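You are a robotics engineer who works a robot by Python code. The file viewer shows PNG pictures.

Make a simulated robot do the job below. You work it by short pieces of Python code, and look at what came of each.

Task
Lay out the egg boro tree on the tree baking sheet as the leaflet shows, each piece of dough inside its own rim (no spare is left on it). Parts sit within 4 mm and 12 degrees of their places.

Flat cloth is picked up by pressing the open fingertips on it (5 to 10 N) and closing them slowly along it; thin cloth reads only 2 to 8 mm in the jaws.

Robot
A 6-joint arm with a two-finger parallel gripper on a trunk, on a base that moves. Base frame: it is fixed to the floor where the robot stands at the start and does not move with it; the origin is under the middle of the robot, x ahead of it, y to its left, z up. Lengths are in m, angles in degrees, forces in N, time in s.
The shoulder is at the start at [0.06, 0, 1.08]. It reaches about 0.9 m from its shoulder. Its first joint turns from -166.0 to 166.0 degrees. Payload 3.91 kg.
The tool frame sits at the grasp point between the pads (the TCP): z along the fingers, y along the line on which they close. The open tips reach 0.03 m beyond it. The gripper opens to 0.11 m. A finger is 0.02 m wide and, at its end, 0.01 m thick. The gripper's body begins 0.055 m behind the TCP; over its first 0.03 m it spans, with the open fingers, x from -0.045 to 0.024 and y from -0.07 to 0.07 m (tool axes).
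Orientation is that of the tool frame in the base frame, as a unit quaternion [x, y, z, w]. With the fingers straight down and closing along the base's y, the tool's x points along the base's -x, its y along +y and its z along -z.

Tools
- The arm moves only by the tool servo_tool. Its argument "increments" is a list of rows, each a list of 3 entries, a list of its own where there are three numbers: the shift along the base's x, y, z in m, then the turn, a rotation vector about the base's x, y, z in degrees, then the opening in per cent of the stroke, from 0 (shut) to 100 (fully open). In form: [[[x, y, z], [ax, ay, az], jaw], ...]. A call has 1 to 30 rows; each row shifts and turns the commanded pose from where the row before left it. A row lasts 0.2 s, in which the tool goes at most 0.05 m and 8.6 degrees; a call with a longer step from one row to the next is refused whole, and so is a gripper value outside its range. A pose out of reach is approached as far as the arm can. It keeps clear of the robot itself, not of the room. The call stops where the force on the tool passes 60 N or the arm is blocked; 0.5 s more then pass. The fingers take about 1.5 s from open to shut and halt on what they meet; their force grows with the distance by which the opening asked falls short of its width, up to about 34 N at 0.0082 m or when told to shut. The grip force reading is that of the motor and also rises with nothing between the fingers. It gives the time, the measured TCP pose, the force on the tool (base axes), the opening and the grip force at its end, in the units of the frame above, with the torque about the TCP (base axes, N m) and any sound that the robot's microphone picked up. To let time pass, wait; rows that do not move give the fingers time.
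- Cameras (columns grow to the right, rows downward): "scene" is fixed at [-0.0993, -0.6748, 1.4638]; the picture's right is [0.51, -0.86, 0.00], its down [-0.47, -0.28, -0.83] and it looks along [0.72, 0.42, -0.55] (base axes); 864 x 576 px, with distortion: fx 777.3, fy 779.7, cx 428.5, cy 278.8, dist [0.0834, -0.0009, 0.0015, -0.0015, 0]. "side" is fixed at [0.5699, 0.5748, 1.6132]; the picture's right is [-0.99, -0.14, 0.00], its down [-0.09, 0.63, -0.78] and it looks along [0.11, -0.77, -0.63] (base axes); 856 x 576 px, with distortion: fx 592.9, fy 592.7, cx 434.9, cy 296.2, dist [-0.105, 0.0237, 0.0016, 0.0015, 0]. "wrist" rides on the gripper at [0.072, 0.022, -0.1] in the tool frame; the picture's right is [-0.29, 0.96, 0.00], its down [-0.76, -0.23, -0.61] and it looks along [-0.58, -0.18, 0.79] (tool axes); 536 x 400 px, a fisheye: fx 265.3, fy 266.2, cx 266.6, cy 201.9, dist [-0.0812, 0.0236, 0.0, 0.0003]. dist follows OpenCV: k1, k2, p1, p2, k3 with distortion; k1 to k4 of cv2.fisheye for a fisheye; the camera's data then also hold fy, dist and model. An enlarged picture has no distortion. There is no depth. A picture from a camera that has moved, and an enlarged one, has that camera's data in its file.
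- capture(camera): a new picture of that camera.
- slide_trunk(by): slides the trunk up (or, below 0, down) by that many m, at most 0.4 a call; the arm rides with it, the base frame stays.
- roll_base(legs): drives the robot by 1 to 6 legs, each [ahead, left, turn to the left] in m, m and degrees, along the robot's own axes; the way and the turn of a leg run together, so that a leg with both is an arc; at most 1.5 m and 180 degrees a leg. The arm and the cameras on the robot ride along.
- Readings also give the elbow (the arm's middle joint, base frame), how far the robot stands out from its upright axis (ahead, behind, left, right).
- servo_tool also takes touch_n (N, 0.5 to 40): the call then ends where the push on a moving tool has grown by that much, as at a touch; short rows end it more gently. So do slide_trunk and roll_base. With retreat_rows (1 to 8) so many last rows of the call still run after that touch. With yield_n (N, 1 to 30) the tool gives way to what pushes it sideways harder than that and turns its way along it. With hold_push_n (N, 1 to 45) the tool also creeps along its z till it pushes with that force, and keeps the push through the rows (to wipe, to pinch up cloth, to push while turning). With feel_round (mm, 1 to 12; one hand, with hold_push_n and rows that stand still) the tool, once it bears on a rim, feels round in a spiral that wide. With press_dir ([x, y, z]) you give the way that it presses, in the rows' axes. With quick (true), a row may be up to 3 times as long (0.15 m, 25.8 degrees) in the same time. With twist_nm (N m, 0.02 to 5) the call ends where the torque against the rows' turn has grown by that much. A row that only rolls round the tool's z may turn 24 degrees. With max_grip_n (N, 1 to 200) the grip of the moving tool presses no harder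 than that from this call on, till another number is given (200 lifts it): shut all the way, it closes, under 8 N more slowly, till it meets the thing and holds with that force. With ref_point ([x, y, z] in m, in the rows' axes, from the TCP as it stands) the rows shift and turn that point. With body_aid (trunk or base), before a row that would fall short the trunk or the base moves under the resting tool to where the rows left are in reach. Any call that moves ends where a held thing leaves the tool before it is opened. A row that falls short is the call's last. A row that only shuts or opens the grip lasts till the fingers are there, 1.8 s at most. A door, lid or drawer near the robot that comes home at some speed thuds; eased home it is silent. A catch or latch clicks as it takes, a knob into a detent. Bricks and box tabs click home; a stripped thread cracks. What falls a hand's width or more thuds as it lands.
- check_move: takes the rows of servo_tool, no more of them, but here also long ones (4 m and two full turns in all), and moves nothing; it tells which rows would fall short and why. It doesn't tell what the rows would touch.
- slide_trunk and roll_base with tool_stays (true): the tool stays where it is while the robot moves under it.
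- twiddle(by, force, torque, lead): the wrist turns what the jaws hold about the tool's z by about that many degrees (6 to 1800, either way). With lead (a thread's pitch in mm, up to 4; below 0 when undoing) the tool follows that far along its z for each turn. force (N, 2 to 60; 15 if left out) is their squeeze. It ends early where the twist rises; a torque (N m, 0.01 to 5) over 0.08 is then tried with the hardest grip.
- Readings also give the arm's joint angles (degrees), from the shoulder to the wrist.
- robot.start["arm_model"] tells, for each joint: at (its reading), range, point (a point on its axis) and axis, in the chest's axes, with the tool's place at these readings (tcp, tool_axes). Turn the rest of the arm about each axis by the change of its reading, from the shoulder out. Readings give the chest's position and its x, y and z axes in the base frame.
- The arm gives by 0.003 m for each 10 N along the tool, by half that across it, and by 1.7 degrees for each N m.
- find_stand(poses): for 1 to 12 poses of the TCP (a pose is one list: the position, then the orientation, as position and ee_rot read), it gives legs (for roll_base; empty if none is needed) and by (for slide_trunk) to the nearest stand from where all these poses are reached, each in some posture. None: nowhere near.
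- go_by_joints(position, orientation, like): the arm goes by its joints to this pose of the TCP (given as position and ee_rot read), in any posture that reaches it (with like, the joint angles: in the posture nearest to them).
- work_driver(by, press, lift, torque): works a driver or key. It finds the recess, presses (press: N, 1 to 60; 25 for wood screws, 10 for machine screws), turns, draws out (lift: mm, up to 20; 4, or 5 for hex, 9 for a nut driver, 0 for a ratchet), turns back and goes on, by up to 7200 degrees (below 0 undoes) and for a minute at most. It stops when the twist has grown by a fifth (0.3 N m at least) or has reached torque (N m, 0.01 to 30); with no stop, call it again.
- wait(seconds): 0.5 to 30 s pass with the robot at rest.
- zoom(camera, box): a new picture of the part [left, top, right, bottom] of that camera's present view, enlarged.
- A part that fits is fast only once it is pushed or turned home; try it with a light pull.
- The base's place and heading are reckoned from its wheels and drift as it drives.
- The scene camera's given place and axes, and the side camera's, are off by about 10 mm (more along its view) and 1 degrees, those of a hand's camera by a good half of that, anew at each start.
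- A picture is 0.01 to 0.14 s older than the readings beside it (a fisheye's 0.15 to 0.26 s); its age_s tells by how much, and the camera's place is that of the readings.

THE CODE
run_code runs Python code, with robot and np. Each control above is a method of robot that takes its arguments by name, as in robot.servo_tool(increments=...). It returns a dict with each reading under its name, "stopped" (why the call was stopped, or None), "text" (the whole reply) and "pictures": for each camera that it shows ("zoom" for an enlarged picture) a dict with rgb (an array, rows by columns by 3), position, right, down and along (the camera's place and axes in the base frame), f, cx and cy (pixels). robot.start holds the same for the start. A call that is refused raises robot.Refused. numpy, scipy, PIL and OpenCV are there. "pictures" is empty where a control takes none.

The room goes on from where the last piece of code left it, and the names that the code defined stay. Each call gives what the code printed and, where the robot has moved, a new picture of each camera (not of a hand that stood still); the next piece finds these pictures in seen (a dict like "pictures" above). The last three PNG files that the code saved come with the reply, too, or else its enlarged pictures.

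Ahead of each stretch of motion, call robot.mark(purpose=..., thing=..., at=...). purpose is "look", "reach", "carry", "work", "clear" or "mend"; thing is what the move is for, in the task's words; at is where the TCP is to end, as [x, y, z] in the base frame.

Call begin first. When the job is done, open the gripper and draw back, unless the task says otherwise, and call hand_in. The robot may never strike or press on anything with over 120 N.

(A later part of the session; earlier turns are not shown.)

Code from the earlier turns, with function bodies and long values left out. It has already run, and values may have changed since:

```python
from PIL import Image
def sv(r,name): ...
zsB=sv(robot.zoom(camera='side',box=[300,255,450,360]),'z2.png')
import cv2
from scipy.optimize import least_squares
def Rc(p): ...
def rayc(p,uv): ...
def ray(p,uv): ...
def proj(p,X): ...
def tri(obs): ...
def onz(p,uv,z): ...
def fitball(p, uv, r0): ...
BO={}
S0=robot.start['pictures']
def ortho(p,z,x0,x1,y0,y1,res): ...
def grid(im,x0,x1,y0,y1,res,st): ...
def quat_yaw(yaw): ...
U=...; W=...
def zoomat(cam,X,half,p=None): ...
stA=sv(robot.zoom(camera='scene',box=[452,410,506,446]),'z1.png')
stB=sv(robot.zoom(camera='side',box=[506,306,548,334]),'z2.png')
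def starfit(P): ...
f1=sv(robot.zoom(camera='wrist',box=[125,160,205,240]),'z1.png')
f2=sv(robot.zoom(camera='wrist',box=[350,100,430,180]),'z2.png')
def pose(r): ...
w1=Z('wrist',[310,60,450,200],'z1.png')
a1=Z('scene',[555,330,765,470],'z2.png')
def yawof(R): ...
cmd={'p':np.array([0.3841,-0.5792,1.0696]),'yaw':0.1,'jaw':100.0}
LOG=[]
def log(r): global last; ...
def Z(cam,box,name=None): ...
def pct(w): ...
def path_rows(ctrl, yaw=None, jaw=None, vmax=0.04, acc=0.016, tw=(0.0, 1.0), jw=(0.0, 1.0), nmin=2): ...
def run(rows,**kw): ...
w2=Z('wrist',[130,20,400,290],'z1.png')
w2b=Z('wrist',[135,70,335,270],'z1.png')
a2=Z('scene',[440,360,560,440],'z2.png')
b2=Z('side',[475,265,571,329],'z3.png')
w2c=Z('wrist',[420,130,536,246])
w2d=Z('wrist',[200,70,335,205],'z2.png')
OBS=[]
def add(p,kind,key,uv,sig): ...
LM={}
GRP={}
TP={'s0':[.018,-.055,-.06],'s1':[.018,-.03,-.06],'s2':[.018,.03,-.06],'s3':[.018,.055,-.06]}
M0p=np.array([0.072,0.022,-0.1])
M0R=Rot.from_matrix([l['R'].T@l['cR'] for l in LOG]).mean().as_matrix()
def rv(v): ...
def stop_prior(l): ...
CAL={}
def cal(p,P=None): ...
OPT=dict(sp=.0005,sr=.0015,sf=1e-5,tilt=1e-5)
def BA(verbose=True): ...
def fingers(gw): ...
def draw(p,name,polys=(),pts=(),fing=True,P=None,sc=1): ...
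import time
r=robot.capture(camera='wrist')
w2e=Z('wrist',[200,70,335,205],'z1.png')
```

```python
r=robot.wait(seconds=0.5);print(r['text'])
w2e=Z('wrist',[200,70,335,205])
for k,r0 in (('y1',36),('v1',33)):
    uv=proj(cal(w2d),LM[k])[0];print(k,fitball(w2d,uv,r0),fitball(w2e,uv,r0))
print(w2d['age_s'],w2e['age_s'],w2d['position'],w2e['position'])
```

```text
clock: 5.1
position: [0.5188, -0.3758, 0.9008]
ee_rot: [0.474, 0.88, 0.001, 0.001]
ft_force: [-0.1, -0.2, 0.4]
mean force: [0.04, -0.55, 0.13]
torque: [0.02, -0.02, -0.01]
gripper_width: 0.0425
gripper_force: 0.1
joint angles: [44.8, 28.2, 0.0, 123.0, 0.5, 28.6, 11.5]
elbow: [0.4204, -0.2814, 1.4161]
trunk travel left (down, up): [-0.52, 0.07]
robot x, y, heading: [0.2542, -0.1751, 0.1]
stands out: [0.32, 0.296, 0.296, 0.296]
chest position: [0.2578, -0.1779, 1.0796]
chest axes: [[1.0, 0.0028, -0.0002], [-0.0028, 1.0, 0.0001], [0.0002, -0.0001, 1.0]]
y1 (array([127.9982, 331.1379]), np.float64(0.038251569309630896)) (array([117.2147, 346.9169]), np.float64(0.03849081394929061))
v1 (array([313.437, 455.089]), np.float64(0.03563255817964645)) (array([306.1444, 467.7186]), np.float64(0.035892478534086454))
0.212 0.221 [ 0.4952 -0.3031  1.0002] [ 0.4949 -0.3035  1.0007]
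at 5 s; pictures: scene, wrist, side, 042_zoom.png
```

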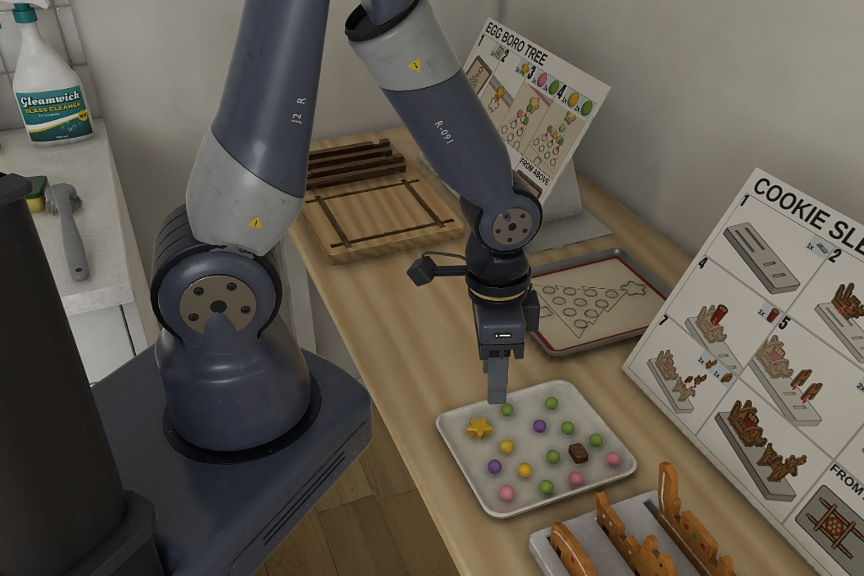

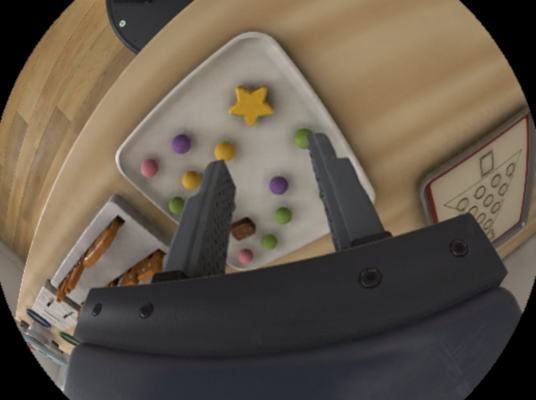

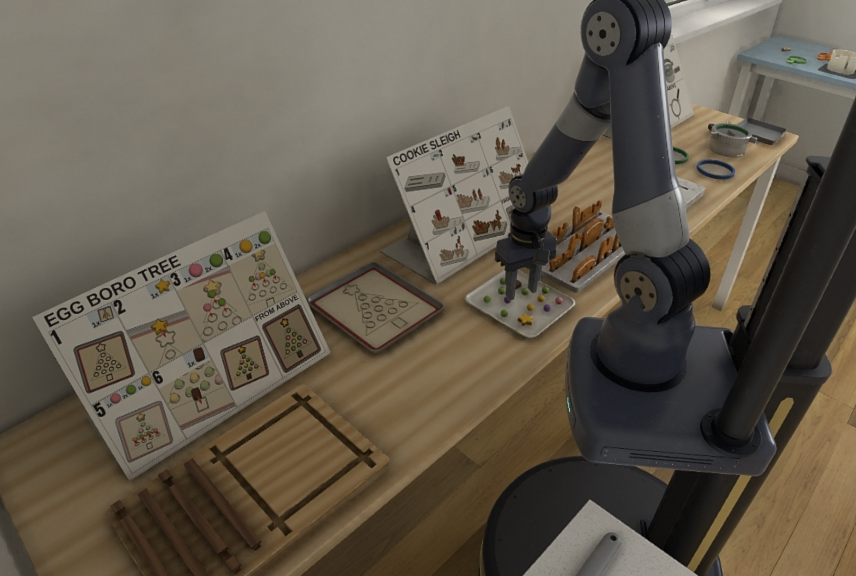

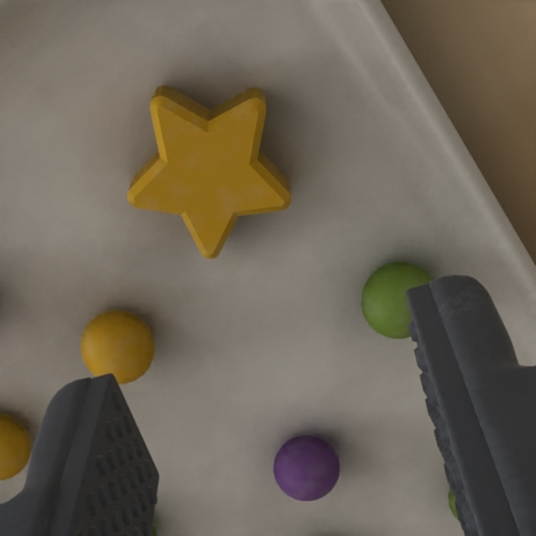

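```python
log(r)
w3=Z('wrist',[130,70,335,275]);a3=Z('scene',[440,360,560,440]);b3=Z('side',[475,265,571,329]);w3c=Z('wrist',[420,130,536,246]);w2e['stop']=2
def track(pa,pb,uv,h=14,s=10):
    ga=np.asarray(pa['rgb']).astype(np.float32);gb=np.asarray(pb['rgb']).astype(np.float32);u,v=int(uv[0]),int(uv[1])
    m=cv2.matchTemplate(gb[v-h-s:v+h+s+1,u-h-s:u+h+s+1],ga[v-h:v+h+1,u-h:u+h+1],cv2.TM_CCOEFF_NORMED)
    j,i=np.unravel_index(m.argmax(),m.shape);i=np.clip(i,1,2*s-1);j=np.clip(j,1,2*s-1)
    f=lambda a,b,c:0.5*(a-c)/(a-2*b+c)
    return np.array(uv)+[i-s+f(*m[j,i-1:i+2]),j-s+f(*m[j-1:j+2,i])]
OBS[:]=[o for o in OBS if not(o[1]==1 and (o[0]=='wrist')==(o[2]=='L'))]
OBS[:]=[o[:5]+(o[5]*4,) if (o[0]=='wrist' and o[2]=='L') else o for o in OBS]
for pa,pb,L in ((a2,a3,[(1,1,(314,101))]),(b2,b3,[(1,-1,(513,256)),(-1,-1,(467,210)),(1,1,(349,310))])):
    for sx,sy,uv in L: c=track(pa,pb,uv);print(uv,c);add(pb,'F',(sx,sy,.0423),c,1.5)
for k,r0 in (('p1',24),('v2',24),('y1',23),('v1',21),('g3',19),('g4',17),('p3',16),('g1',24),('y2',22),('g6',20)):
    uv=proj(cal(w3,CAL['P'][1]),LM[k])[0]+[-6,9];c,_=fitball(w3,uv,r0);add(w3,'L',k,c,0.4);print(k,uv,c)
BA()
draw(w3,'z1.png',pts=[LM[k] for k in BO]);draw(b3,'z2.png',pts=[LM[k] for k in BO]);draw(w3c,'z3.png',pts=[LM[k] for k in LM],sc=1.5)
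```

```text
stop 2 None t 5.1 cmd [ 0.518 -0.376  0.9  ] -56.6 read [ 0.5188 -0.3758  0.9008] -56.6 F [-0.1, -0.2, 0.4] gw 0.0425 gf 0.1 chest [0.2578, -0.1779, 1.0796] []
(314, 101) [315.3787  99.0908]
(513, 256) [513.8201 253.7504]
(467, 210) [467.5836 208.375 ]
(349, 310) [349.5683 306.8392]
p1 [ 98.655  274.5955] [ 98.421  277.8124]
v2 [178.1252 224.3364] [177.5293 226.1748]
y1 [279.7948 247.5743] [279.5908 247.8328]
v1 [393.7826 323.4035] [395.3085 321.683 ]
g3 [402.47   387.0461] [405.039  385.3327]
g4 [372.563  442.1431] [375.972  440.9677]
p3 [321.3769 471.9427] [325.1383 471.7507]
g1 [452.0244 221.5463] [451.7755 219.1204]
y2 [204.4671 307.2642] [205.1272 308.8108]
g6 [170.7364 361.545 ] [171.7802 363.5675]
cost 15.275723331696753 rms 0.3288707318333161 z [0.811  0.806  0.8044] [0.0006 0.0007 0.0007] f,tilt [ 0. -0.  0. -0. -0.]
scene [-0.0049 -0.0042  0.0128] [0.8463 0.6083 0.8433] side [-0.0003  0.0043  0.0041] [-0.3892 -0.0293 -0.3766]
wrist [-0.0058 -0.0042  0.0098] [0.0003 0.0003 0.0004] [-0.1264 -0.6336  0.049 ] finger [0.0097 0.0008]
stop 0 true-cmd [ 0.0006  0.     -0.0003] true-read [ 0.0006 -0.0003  0.0003] [ 0.0065 -0.0656 -0.1189]
stop 2 true-cmd [-0.0001  0.0005  0.0005] true-read [-0.0009  0.0003 -0.0003] [ 0.0712 -0.0084  0.0488]
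at 5 s; pictures: z1.png, z2.png, z3.png
```

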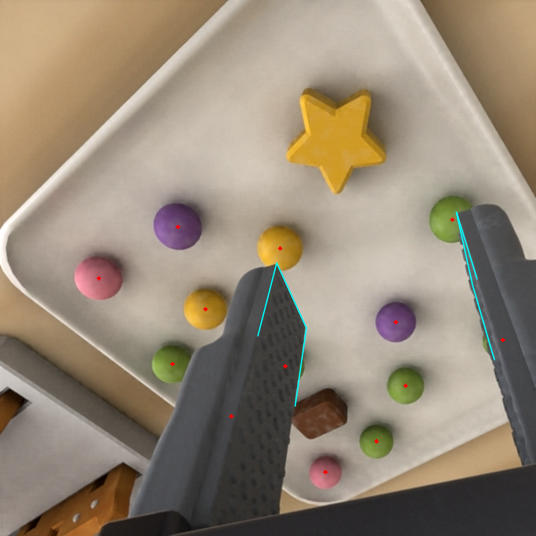

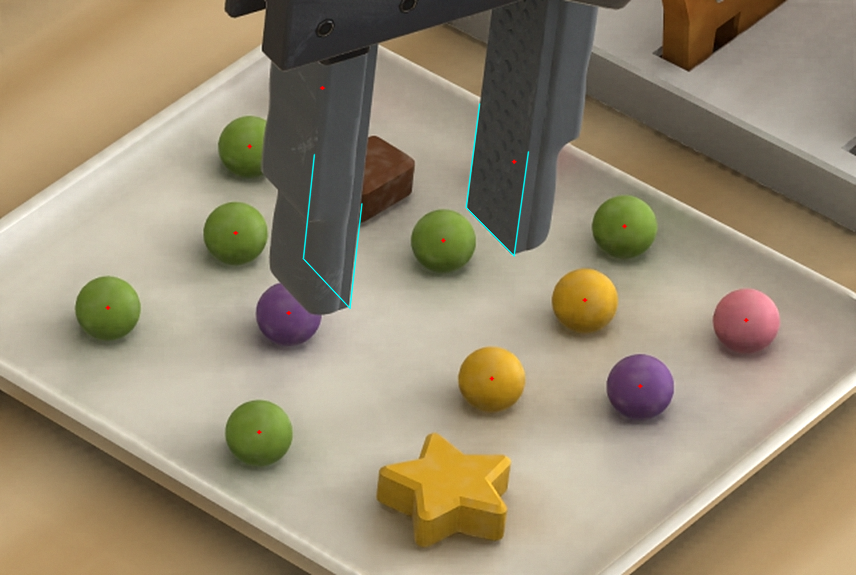

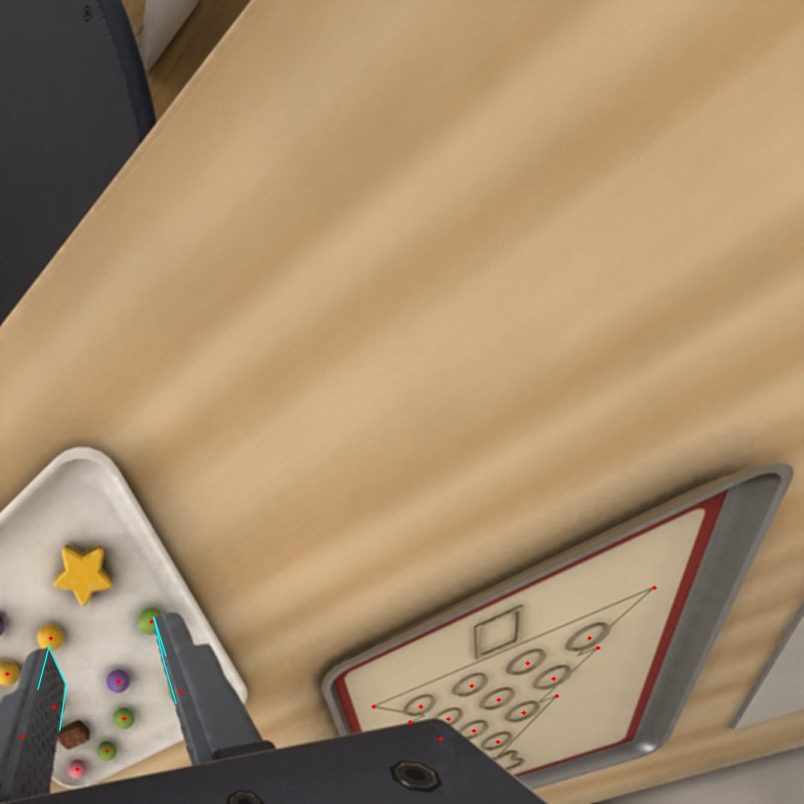

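```python
add(w3c,'L','t0',(436.5,391.5),1.5);add(w3c,'L','t1',(249,471),1.5)
A_=[(304,134),(535,126),(628,277),(453,380),(252,291)];B_=[(385,194),(497,229),(489,306),(372,317),(305,246)]
for z in (0.812,0.813,0.814): print(z,starfit(onz(cal(stA),A_,z)),starfit(onz(cal(stB),B_,z)))
print(starfit(onz(cal(w2e),[(152,97),(262,93),(289,203),(211,258),(129,201)],0.812)))
def Zat(cam,X,half,name=None):
    p=dict(S0[cam]);p['cam']=cam;p['stop']=len(LOG)-1;uv=proj(cal(p),np.array(X))[0];h,w=p['rgb'].shape[:2]
    a=1.5 if cam!='wrist' else 1.0
    return Z(cam,[max(0,uv[0]-half*a),max(0,uv[1]-half),min(w,uv[0]+half*a),min(h,uv[1]+half)],name)
srA=Zat('scene',[0.895,-0.425,0.806],22);srB=Zat('side',[0.895,-0.425,0.806],18)
def orth(p,c,h,res=0.00015,P=None):
    im=ortho(cal(p,P),c[2],c[0]-h,c[0]+h-1e-9,c[1]-h+1e-9,c[1]+h,res);return np.clip(im*1.6,0,255).astype(np.uint8)
def opoly(im,c,h,Q,res=0.00015,col=(0,255,255),closed=True):
    uv=np.c_[(Q[:,0]-c[0]+h)/res,(c[1]+h-Q[:,1])/res];cv2.polylines(im,[np.round(uv*16).astype(np.int32)],closed,col,1,cv2.LINE_AA,4);return im
def starp(c,a,R=0.0175,r=0.009): 
    t=np.radians(a+36*np.arange(11));q=np.where(np.arange(11)%2,r,R);return np.c_[c[0]+q*np.cos(t),c[1]+q*np.sin(t),np.full(11,c[2])]
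cs,_,as_=starfit(onz(cal(stA),A_,0.813))
cr=starfit(onz(cal(zsB),[(270,166),(329,163),(347,195),(303,217),(255,200)],0.807))[0];print(cr)
row1=np.hstack([opoly(orth(p,cs,.03),cs,.03,starp(cs,as_)) for p in (stA,stB,w2e)])
row2=np.hstack([opoly(orth(p,cr,.03),cr,.03,starp(cr,-37.2,.022,.012)) for p in (srA,srB,zsB)])
Image.fromarray(np.vstack([row1,row2])).save('z1.png');sv(srA,'z2.png');sv(srB,'z3.png')
for k in LM: print(k,LM[k])
d=LM['t0']-LM['t1'];print(np.degrees(np.arctan2(d[1],d[0]))-90)
```

```text
0.812 (array([ 0.5064, -0.3634,  0.812 ]), array([0.0152, 0.0151, 0.0152, 0.015 , 0.0152]), np.float64(-2.4832025002753806)) (array([ 0.5027, -0.369 ,  0.812 ]), array([0.0146, 0.0151, 0.0148, 0.0148, 0.0152]), np.float64(-2.8163978853942115))
0.813 (array([ 0.5055, -0.3638,  0.813 ]), array([0.0152, 0.0151, 0.0152, 0.015 , 0.0152]), np.float64(-2.483202500275409)) (array([ 0.5028, -0.3679,  0.813 ]), array([0.0146, 0.0151, 0.0148, 0.0148, 0.0152]), np.float64(-2.8163978853941027))
0.814 (array([ 0.5046, -0.3643,  0.814 ]), array([0.0152, 0.0151, 0.0152, 0.0149, 0.0151]), np.float64(-2.4832025002753433)) (array([ 0.5029, -0.3667,  0.814 ]), array([0.0146, 0.0151, 0.0148, 0.0148, 0.0152]), np.float64(-2.816397885394202))
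(array([ 0.5032, -0.3655,  0.812 ]), array([0.0167, 0.0174, 0.0164, 0.0167, 0.0165]), np.float64(-1.9404142836211578))
[ 0.8875 -0.4226  0.807 ]
g1 [ 0.548  -0.3798  0.811 ]
g2 [ 0.5864 -0.422   0.811 ]
g3 [ 0.5567 -0.4557  0.811 ]
g4 [ 0.5547 -0.4917  0.811 ]
g5 [ 0.5056 -0.4593  0.811 ]
g6 [ 0.4609 -0.4709  0.811 ]
y1 [ 0.4934 -0.407   0.811 ]
y2 [ 0.471  -0.4402  0.811 ]
p1 [ 0.4321 -0.4374  0.811 ]
p2 [ 0.4882 -0.494   0.811 ]
p3 [ 0.5372 -0.5191  0.811 ]
v1 [ 0.5426 -0.4257  0.811 ]
v2 [ 0.4581 -0.4088  0.811 ]
r1 [ 0.8572 -0.3999  0.806 ]
r21 [ 0.8452 -0.3715  0.806 ]
r22 [ 0.8264 -0.3961  0.806 ]
r31 [ 0.8328 -0.343   0.806 ]
r32 [ 0.8143 -0.3675  0.806 ]
r33 [ 0.7957 -0.3922  0.806 ]
r41 [ 0.8207 -0.3144  0.806 ]
r42 [ 0.8021 -0.339   0.806 ]
r43 [ 0.7836 -0.3637  0.806 ]
r44 [ 0.7647 -0.3884  0.806 ]
t0 [ 0.8222 -0.2812  0.8044]
t1 [ 0.733  -0.3989  0.8044]
t2 [ 0.8549 -0.3536  0.8044]
t3 [ 0.8116 -0.4111  0.8044]
t4 [ 0.8371 -0.3177  0.8044]
t5 [ 0.7723 -0.4037  0.8044]
-37.174226750571044
at 5 s; pictures: z1.png, z2.png, z3.png
```

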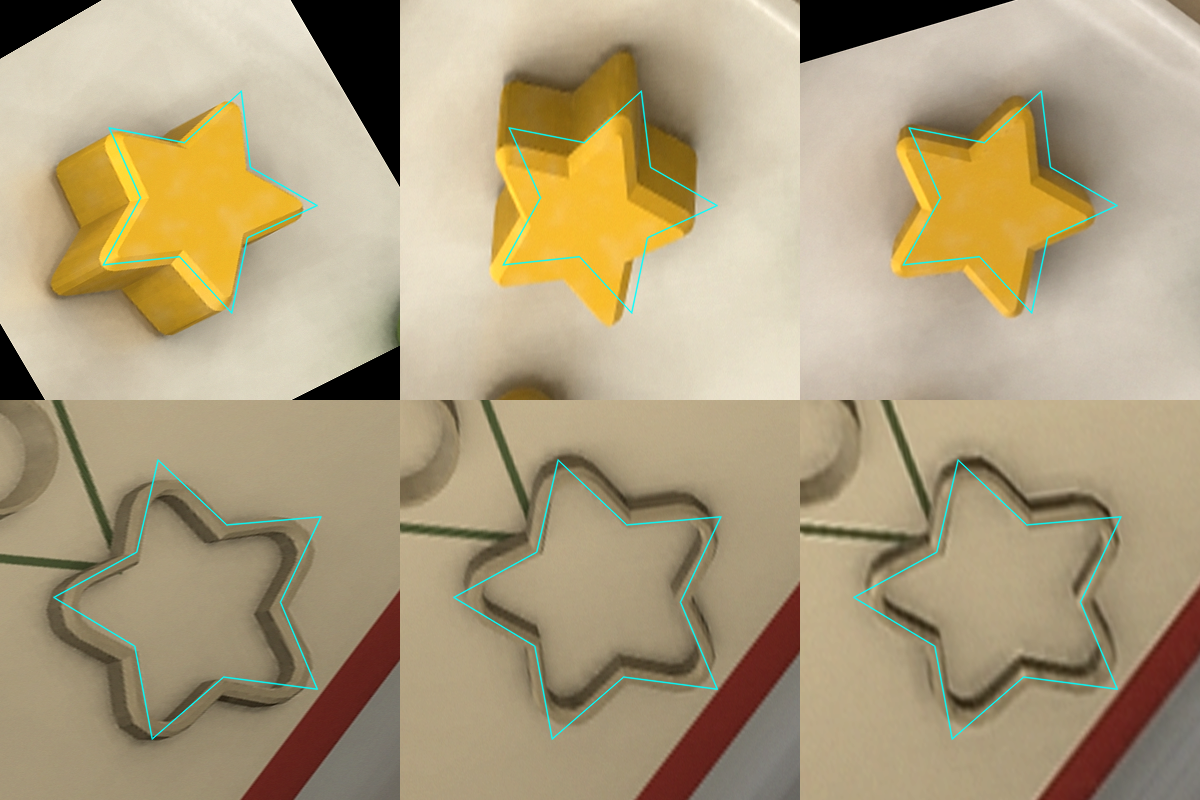

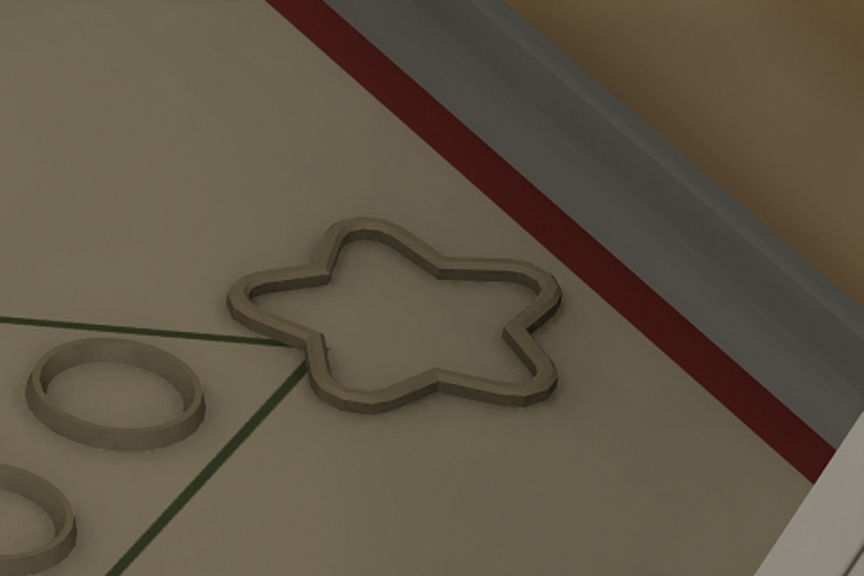

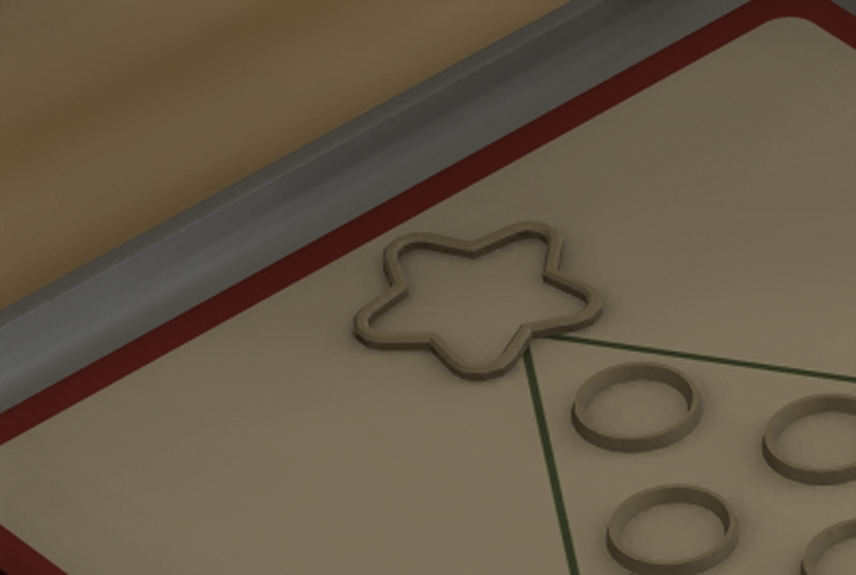

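```python
for z in (0.806,0.807,0.808): print(z,starfit(onz(cal(srA),[(329,273),(437,269),(503,331),(438,369),(322,334)],z)),starfit(onz(cal(srB),[(409,289),(472,248),(544,271),(525,325),(435,334)],z)))
def settle(): 
    r=robot.wait(seconds=0.5);log(r);return r
G=np.array([0.5019,-0.3657,0.8375])
off=CAL['P'][2][0]-LOG[2]['cmd']
robot.mark(purpose='reach',thing='star of dough',at=G.tolist())
Gc=G-off
r=run(path_rows([Gc+[0,0,0.05],Gc+[0,0,0.03],Gc],yaw=-56.4,jaw=pct(0.038),vmax=0.02,acc=0.008,jw=(0,0.5)),max_grip_n=8);settle()
wa=Z('wrist',[195,95,335,235]);aa=Zat('scene',[0.503,-0.365,0.815],30);ba=Zat('side',[0.503,-0.365,0.815],24)
SC=np.array([0.5031,-0.3649,0.8145])
for p,n in ((wa,'z1.png'),(aa,'z2.png'),(ba,'z3.png')): draw(p,n,[starp(SC,-2.4,.018,.0085)])
```

```text
0.806 (array([ 0.8881, -0.4236,  0.806 ]), array([0.0113, 0.011 , 0.011 , 0.0111, 0.011 ]), np.float64(-1.8421445034056767)) (array([ 0.8878, -0.4234,  0.806 ]), array([0.0108, 0.0117, 0.0114, 0.0116, 0.0116]), np.float64(-0.0019504476599201842))
0.807 (array([ 0.8866, -0.424 ,  0.807 ]), array([0.0113, 0.011 , 0.011 , 0.0111, 0.011 ]), np.float64(-1.8421445034057022)) (array([ 0.8874, -0.4222,  0.807 ]), array([0.0108, 0.0117, 0.0114, 0.0116, 0.0116]), np.float64(-0.0019504476598002371))
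0.808 (array([ 0.8851, -0.4244,  0.808 ]), array([0.0113, 0.0109, 0.011 , 0.0111, 0.011 ]), np.float64(-1.8421445034054942)) (array([ 0.887, -0.421,  0.808]), array([0.0108, 0.0117, 0.0114, 0.0115, 0.0116]), np.float64(-0.0019504476599369219))
stop 3 None t 6.7 cmd [ 0.502  -0.3662  0.837 ] -56.4 read [ 0.5031 -0.3652  0.8373] -56.6 F [0.2, 0.7, 0.0] gw 0.0394 gf 0.0 chest [0.2579, -0.178, 1.0796] []
stop 4 None t 7.2 cmd [ 0.502  -0.3662  0.837 ] -56.4 read [ 0.5032 -0.3653  0.8373] -56.6 F [0.5, -0.2, 0.2] gw 0.0394 gf 0.0 chest [0.2579, -0.178, 1.0796] []
at 7 s; pictures: scene, wrist, side, z1.png, z2.png, z3.png
```

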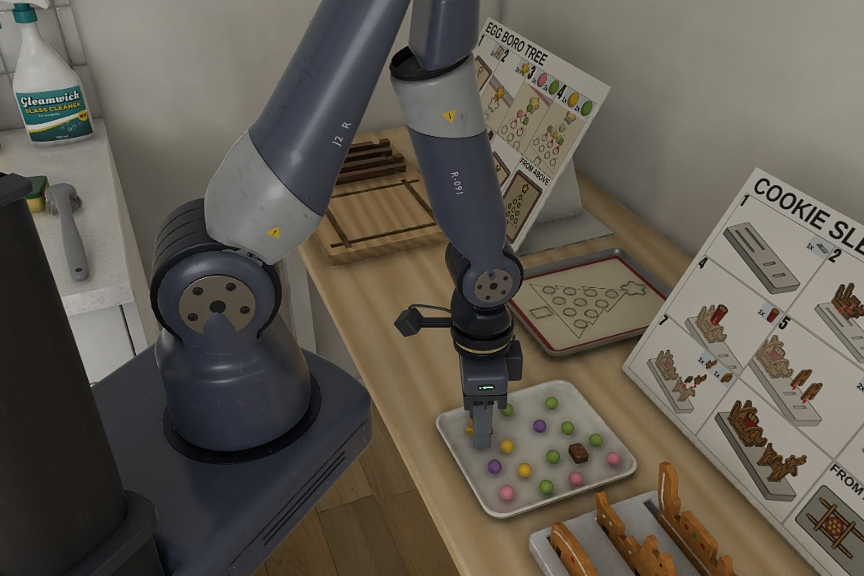

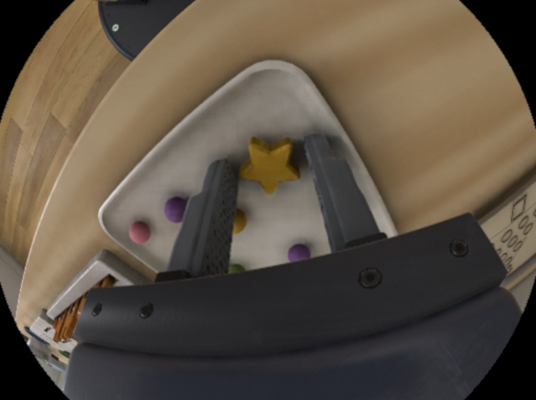

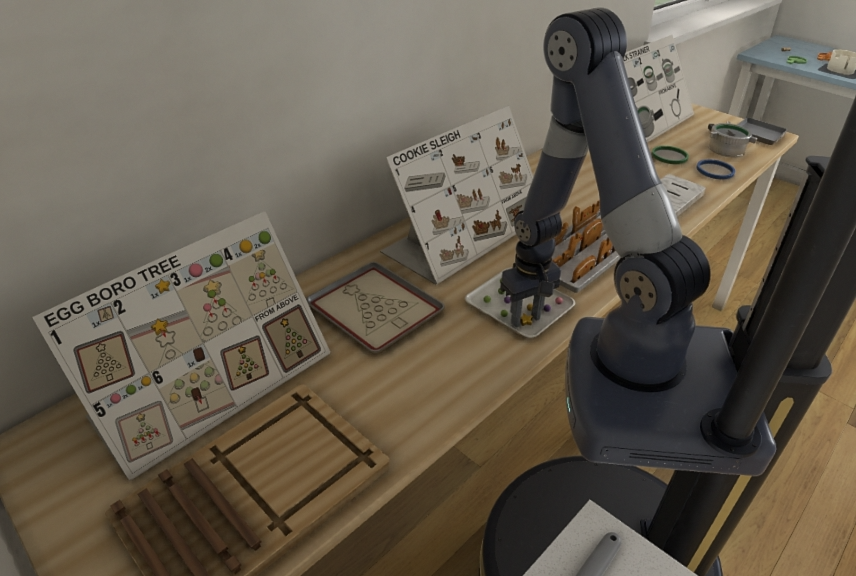

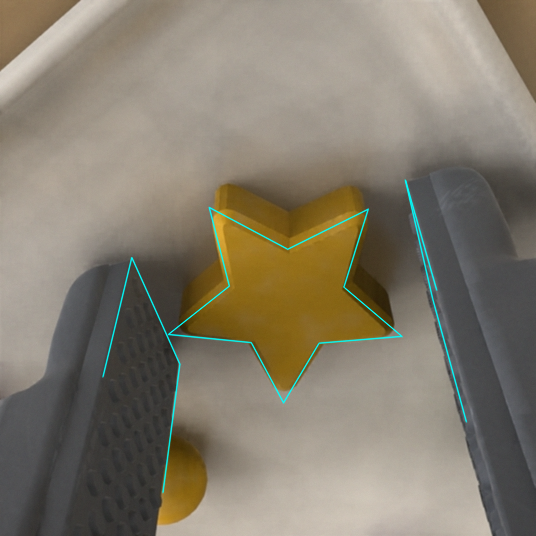

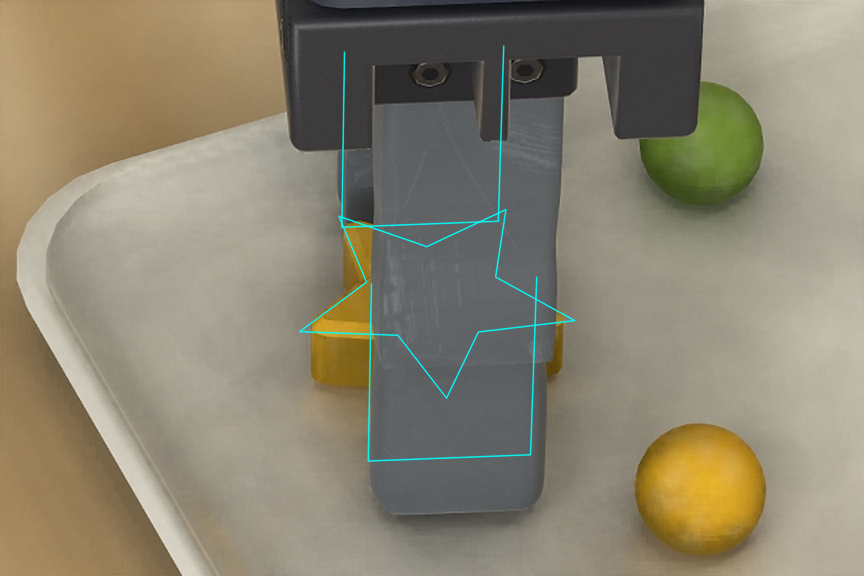

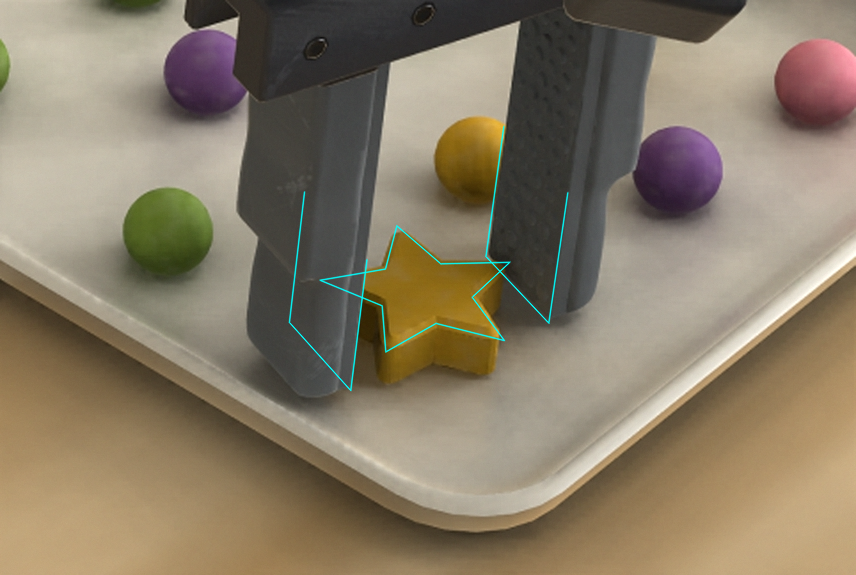

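```python
wb=Z('wrist',[120,160,330,290])
def addballs(p,keys,sig=0.4):
    for k in keys:
        q=cal(p);uv=proj(q,LM[k])[0];c3=(LM[k]-q['position'])@Rc(q);c,_=fitball(p,uv,1.03*p['f']*0.0079/c3[2]);add(p,'L',k,c,sig);print(k,uv,c-uv)
addballs(wb,['p1','v1'])
BA()
sA=dict(S0['scene'],cam='scene');sB=dict(S0['side'],cam='side')
for n,a,b in (('sleigh bottom',(623,369),(437,282)),('sleigh top',(756,167),(387,156)),('boro bottom',(513,256),(330,352)),('boro top',(610,87),(265,212))):
    X,e=tri([(cal(sA),a),(cal(sB),b)]);print(n,X,'u',X@U,'w',X@W,e)
r=run([[[0,0,0],[0,0,0],0.0]],max_grip_n=8);print(r['text'])
wa=Z('wrist',[195,95,335,235]);draw(wa,'z1.png',[starp(SC,-2.4,.018,.0085)])
```

```text
p1 [ 80.2889 280.0314] [ 0.1296 -2.0946]
v1 [459.8847 324.302 ] [ 0.2868 -1.908 ]
cost 15.633937606854868 rms 0.31799478105799994 z [0.8108 0.8058 0.8043] [0.0004 0.0006 0.0006] f,tilt [ 0. -0.  0. -0. -0.]
scene [-0.0053 -0.0044  0.0131] [0.8518 0.6098 0.8528] side [-0.0003  0.0053  0.0046] [-0.3872 -0.0267 -0.3706]
wrist [-0.0057 -0.0042  0.0097] [0.0003 0.0003 0.0004] [-0.1278 -0.6325  0.0424] finger [0.0097 0.0008]
stop 0 true-cmd [ 0.0005  0.0001 -0.0003] true-read [ 0.0005 -0.0002  0.0003] [ 0.0084 -0.0641 -0.1156]
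stop 2 true-cmd [-0.0001  0.0008  0.0003] true-read [-0.0009  0.0006 -0.0005] [ 0.0761 -0.0059  0.0493]
stop 4 true-cmd [0.0011 0.0007 0.0001] true-read [-0.0001 -0.0002 -0.0002] [-0.0074  0.0001  0.0041]
sleigh bottom [ 0.7017 -0.4739  0.8053] u 0.05459822562371636 w 0.8450427470262214 [0.0012351052630207658, 0.001235105263020662]
sleigh top [ 0.8211 -0.5602  1.0659] u 0.059414994557599715 w 0.9923485362834898 [0.0011394096515604441, 0.0011394096515603075]
boro bottom [ 0.8826 -0.2235  0.8047] u 0.363373881589266 w 0.8348918301363355 [0.0002723308654024695, 0.0002723308654025333]
boro top [ 1.0028 -0.312   1.0631] u 0.36692298826959385 w 0.9841071659279051 [0.0006260162012814305, 0.0006260162012813134]
stop 5 None t 8.1 cmd [ 0.502  -0.3662  0.837 ] -56.4 read [ 0.5033 -0.3655  0.8376] -56.6 F [0.7, -0.5, 0.9] gw 0.0311 gf 9.6 chest [0.2579, -0.178, 1.0796] []
clock: 8.1
position: [0.5033, -0.3655, 0.8376]
ee_rot: [0.474, 0.88, 0.002, 0.0]
ft_force: [0.7, -0.5, 0.9]
mean force: [-0.33, 0.27, 0.13]
torque: [-0.05, 0.02, -0.01]
gripper_width: 0.0311
gripper_force: 9.6
joint angles: [45.6, 40.4, 0.0, 125.8, 0.8, 13.6, 10.4]
elbow: [0.4656, -0.3301, 1.3752]
joints allow a turn about the tool's z of: [160.0, -180.0]
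trunk travel left (down, up): [-0.52, 0.07]
robot x, y, heading: [0.2542, -0.1752, 0.1]
stands out: [0.306, 0.296, 0.296, 0.296]
chest position: [0.2579, -0.178, 1.0796]
chest axes: [[1.0, 0.0028, -0.0003], [-0.0028, 1.0, 0.0002], [0.0003, -0.0002, 1.0]]
at 8 s; pictures: scene, wrist, side, z1.png
```

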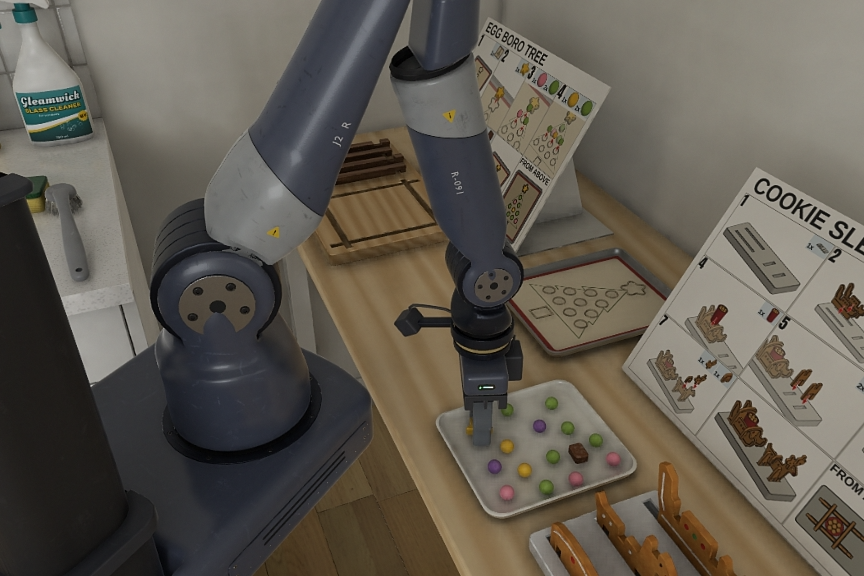

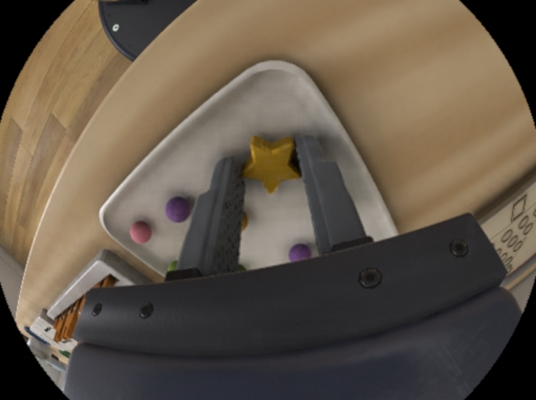

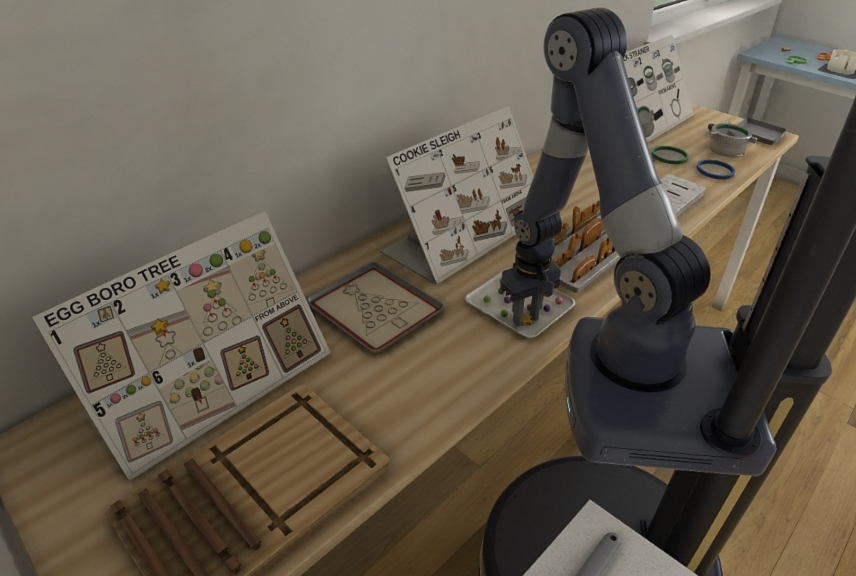

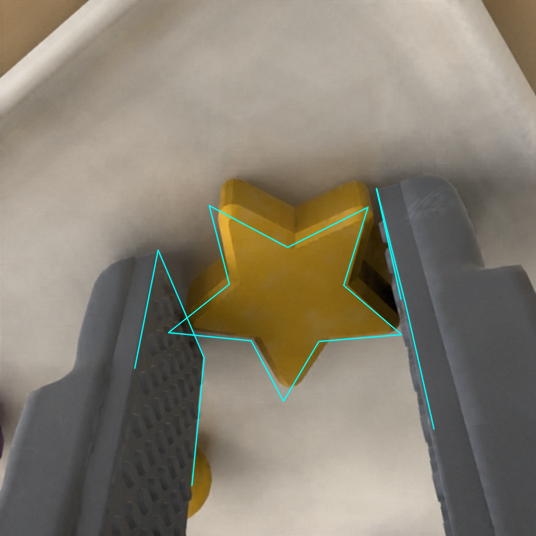

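```python
PL=np.array([0.8874,-0.4248,0.839])
H=PL+[0,0,0.016]-[0.0008,0.0006,0]
p=cmd['p']
rows=path_rows([p+[0,0,0.07],p+[0.03,0.02,0.08],[0.76,-0.31,0.90],H+[0,0,0.05],H],yaw=-19.2,tw=(0.08,0.9))
print(len(rows),robot.check_move(increments=rows)['text'])
Q=p+np.cumsum([x[0] for x in rows],0);print(np.c_[Q@U,Q@W,Q[:,2]])
robot.mark(purpose='carry',thing='star of dough',at=PL.tolist())
r=run(rows);settle()
wa=Z('wrist',[195,85,345,235]);wb=Z('wrist',[190,0,400,190]);aa=Zat('scene',[0.888,-0.4235,0.815],26);ba=Zat('side',[0.888,-0.4235,0.815],24)
RC_=np.array([0.8879,-0.4235,0.8062])
draw(wb,'z1.png',[starp(RC_,-37.2,.022,.0112)],pts=[LM[k] for k in LM if GRP[k]>0],sc=1.7)
for p,n in ((aa,'z2.png'),(ba,'z3.png')): draw(p,n,[starp(RC_,-37.2,.022,.0112)])
```

```text
14 every row is in reach
[[0.0179 0.6213 0.8478]
 [0.0245 0.6254 0.8724]
 [0.0486 0.6457 0.893 ]
 [0.0747 0.6728 0.9004]
 [0.099  0.7023 0.9032]
 [0.1214 0.7335 0.9039]
 [0.1418 0.766  0.9032]
 [0.1601 0.7997 0.9015]
 [0.1761 0.8345 0.8987]
 [0.1894 0.8702 0.8946]
 [0.1996 0.9067 0.8884]
 [0.2055 0.9428 0.8771]
 [0.2062 0.96   0.8624]
 [0.2061 0.9616 0.855 ]]
stop 6 None t 12.1 cmd [ 0.8866 -0.4254  0.855 ] -19.2 read [ 0.8891 -0.4251  0.8564] -19.3 F [-0.6, 0.5, 0.6] gw 0.0311 gf 9.3 chest [0.2581, -0.1793, 1.0796] []
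stop 7 None t 12.6 cmd [ 0.8866 -0.4254  0.855 ] -19.2 read [ 0.8887 -0.4255  0.856 ] -19.3 F [0.8, 0.7, 0.1] gw 0.0311 gf 9.2 chest [0.2581, -0.1793, 1.0796] []
at 13 s; pictures: scene, wrist, side, z1.png, z2.png, z3.png
```

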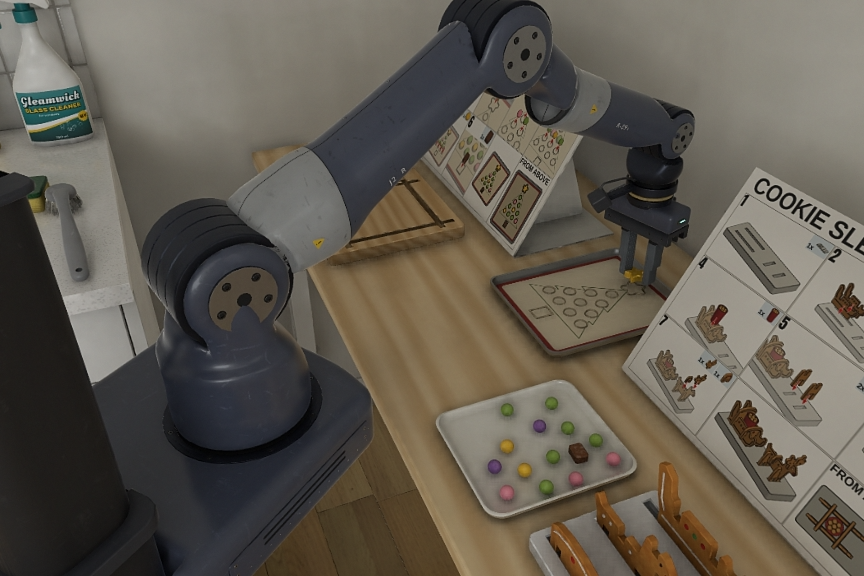

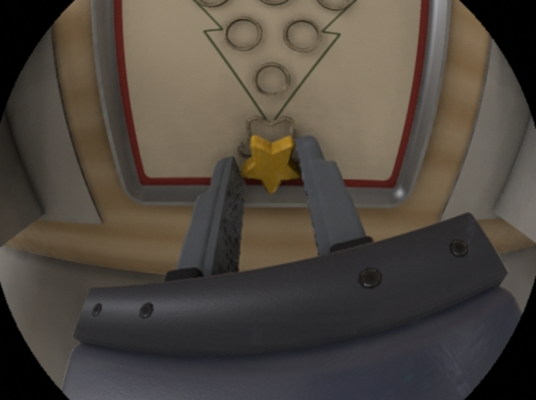

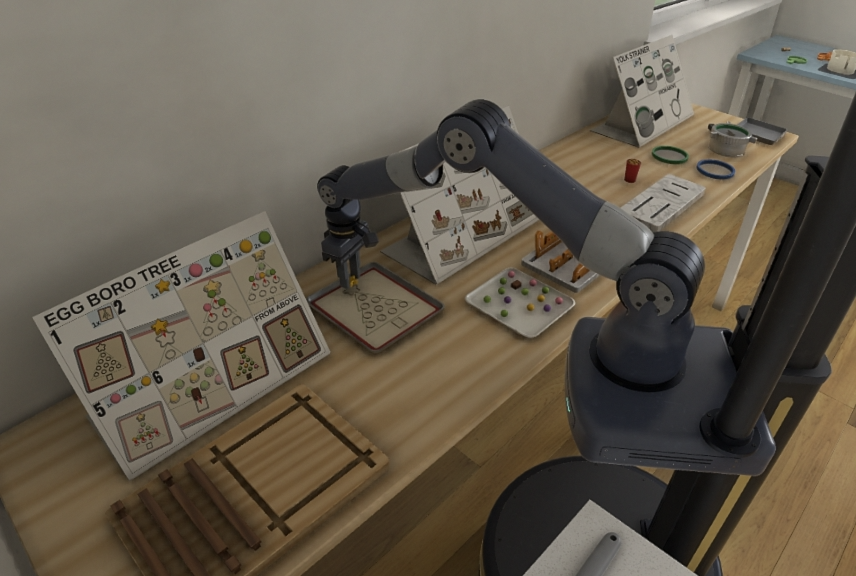

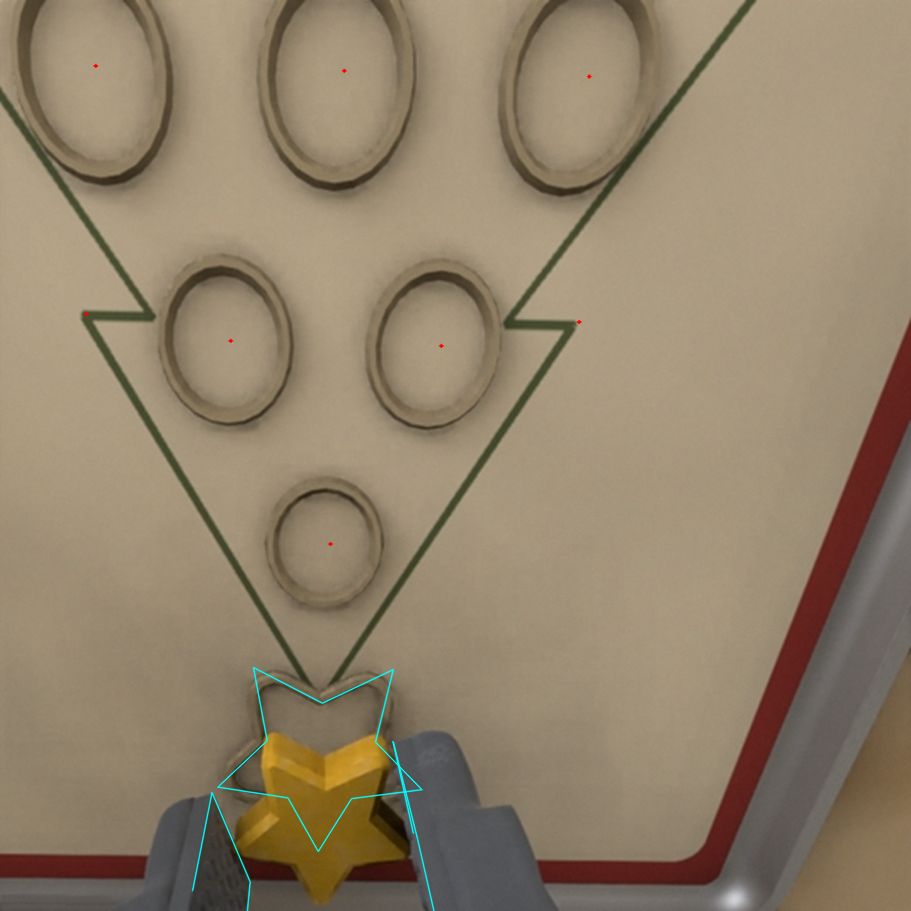

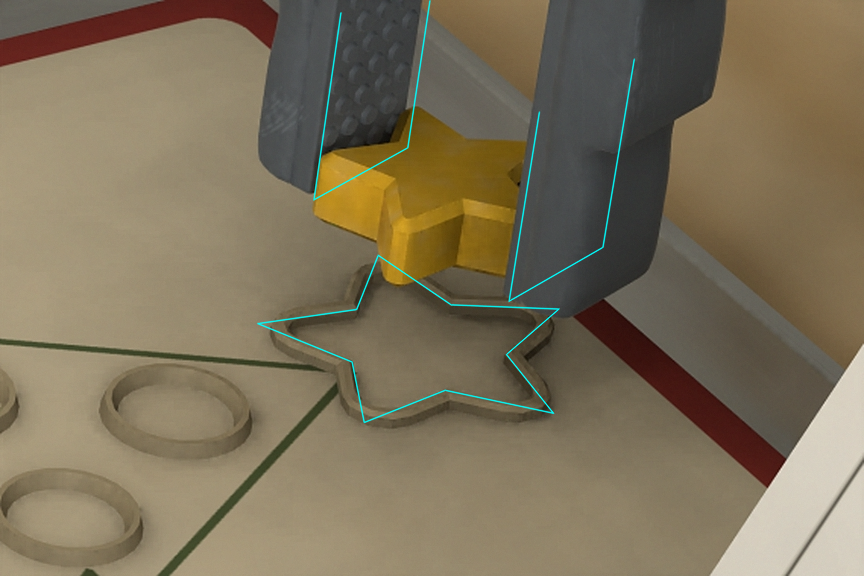

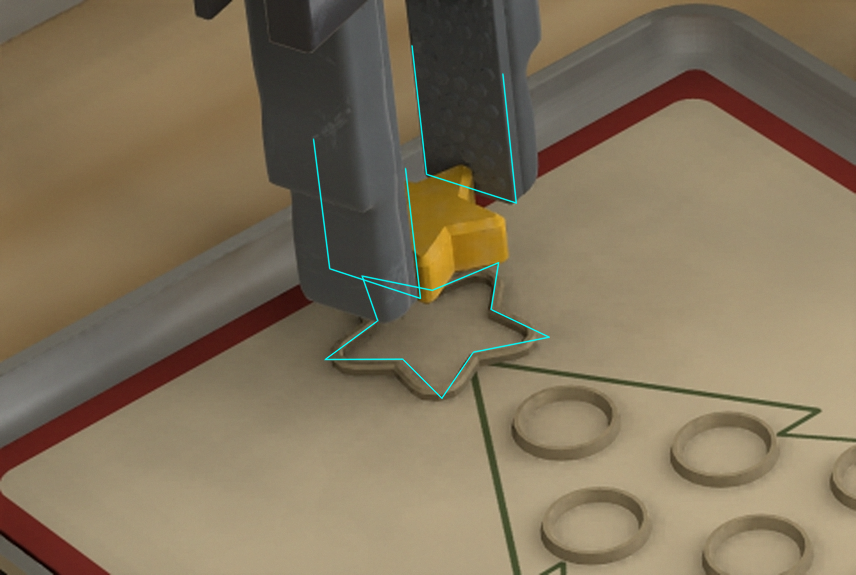

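```python
us=lambda uv,s:((np.array(uv)+.5)/s-.5)
for k,uv in dict(r1=(324.5,542.5),r21=(434,344),r22=(226,339.5),t2=(577,322),t3=(81,312)).items(): add(wb,'L',k,us(uv,1.7),1.0)
add(ba,'F',(1,-1,.0311),(516,202),2)
BA()
for z in (0.806,0.8065,0.807): print(z,starfit(onz(cal(srA),[(329,273),(437,269),(503,331),(438,369),(322,334)],z))[0],starfit(onz(cal(srB),[(409,289),(472,248),(544,271),(525,325),(435,334)],z))[0])
tp,tR=CAL['P'][7];print(tp,tR)
zs=tp[2]-(0.8372-0.815)
c=np.r_[RC_[:2],zs]
Image.fromarray(np.hstack([opoly(orth(p,c,.03),c,.03,starp(c,-37.2,.017,.0075)) for p in (aa,ba,wa)])).save('z1.png')
sv(wa,'z2.png');draw(aa,'z3.png')
```

```text
cost 18.372878843753146 rms 0.35339886034663054 z [0.8107 0.8057 0.8042] [0.0004 0.0005 0.0005] f,tilt [ 0. -0.  0. -0. -0.]
scene [-0.0052 -0.004   0.0132] [0.8383 0.6218 0.8268] side [-0.0004  0.005   0.0044] [-0.3888 -0.0369 -0.3759]
wrist [-0.0058 -0.0041  0.0098] [0.0003 0.0003 0.0003] [-0.1081 -0.6419  0.0727] finger [0.0097 0.0008]
stop 0 true-cmd [ 0.0005  0.0001 -0.0003] true-read [ 0.0005 -0.0002  0.0003] [ 0.0122 -0.054  -0.1115]
stop 2 true-cmd [-0.0001  0.0007  0.0003] true-read [-0.0009  0.0005 -0.0005] [ 0.0793 -0.0068  0.0533]
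stop 4 true-cmd [0.0011 0.0006 0.0001] true-read [-0.0001 -0.0003 -0.0002] [-0.008  -0.0011  0.002 ]
stop 7 true-cmd [ 0.0024 -0.      0.0011] true-read [0.0003 0.0001 0.0001] [ 0.0044 -0.0113 -0.0223]
0.806 [ 0.8878 -0.4238  0.806 ] [ 0.8879 -0.4231  0.806 ]
0.8065 [ 0.887  -0.424   0.8065] [ 0.8877 -0.4225  0.8065]
0.807 [ 0.8863 -0.4241  0.807 ] [ 0.8875 -0.4219  0.807 ]
[ 0.889  -0.4254  0.8561] [[-0.9436  0.331  -0.0016]
 [ 0.331   0.9436  0.    ]
 [ 0.0015 -0.0005 -1.    ]]
at 13 s; pictures: z1.png, z2.png, z3.png
```

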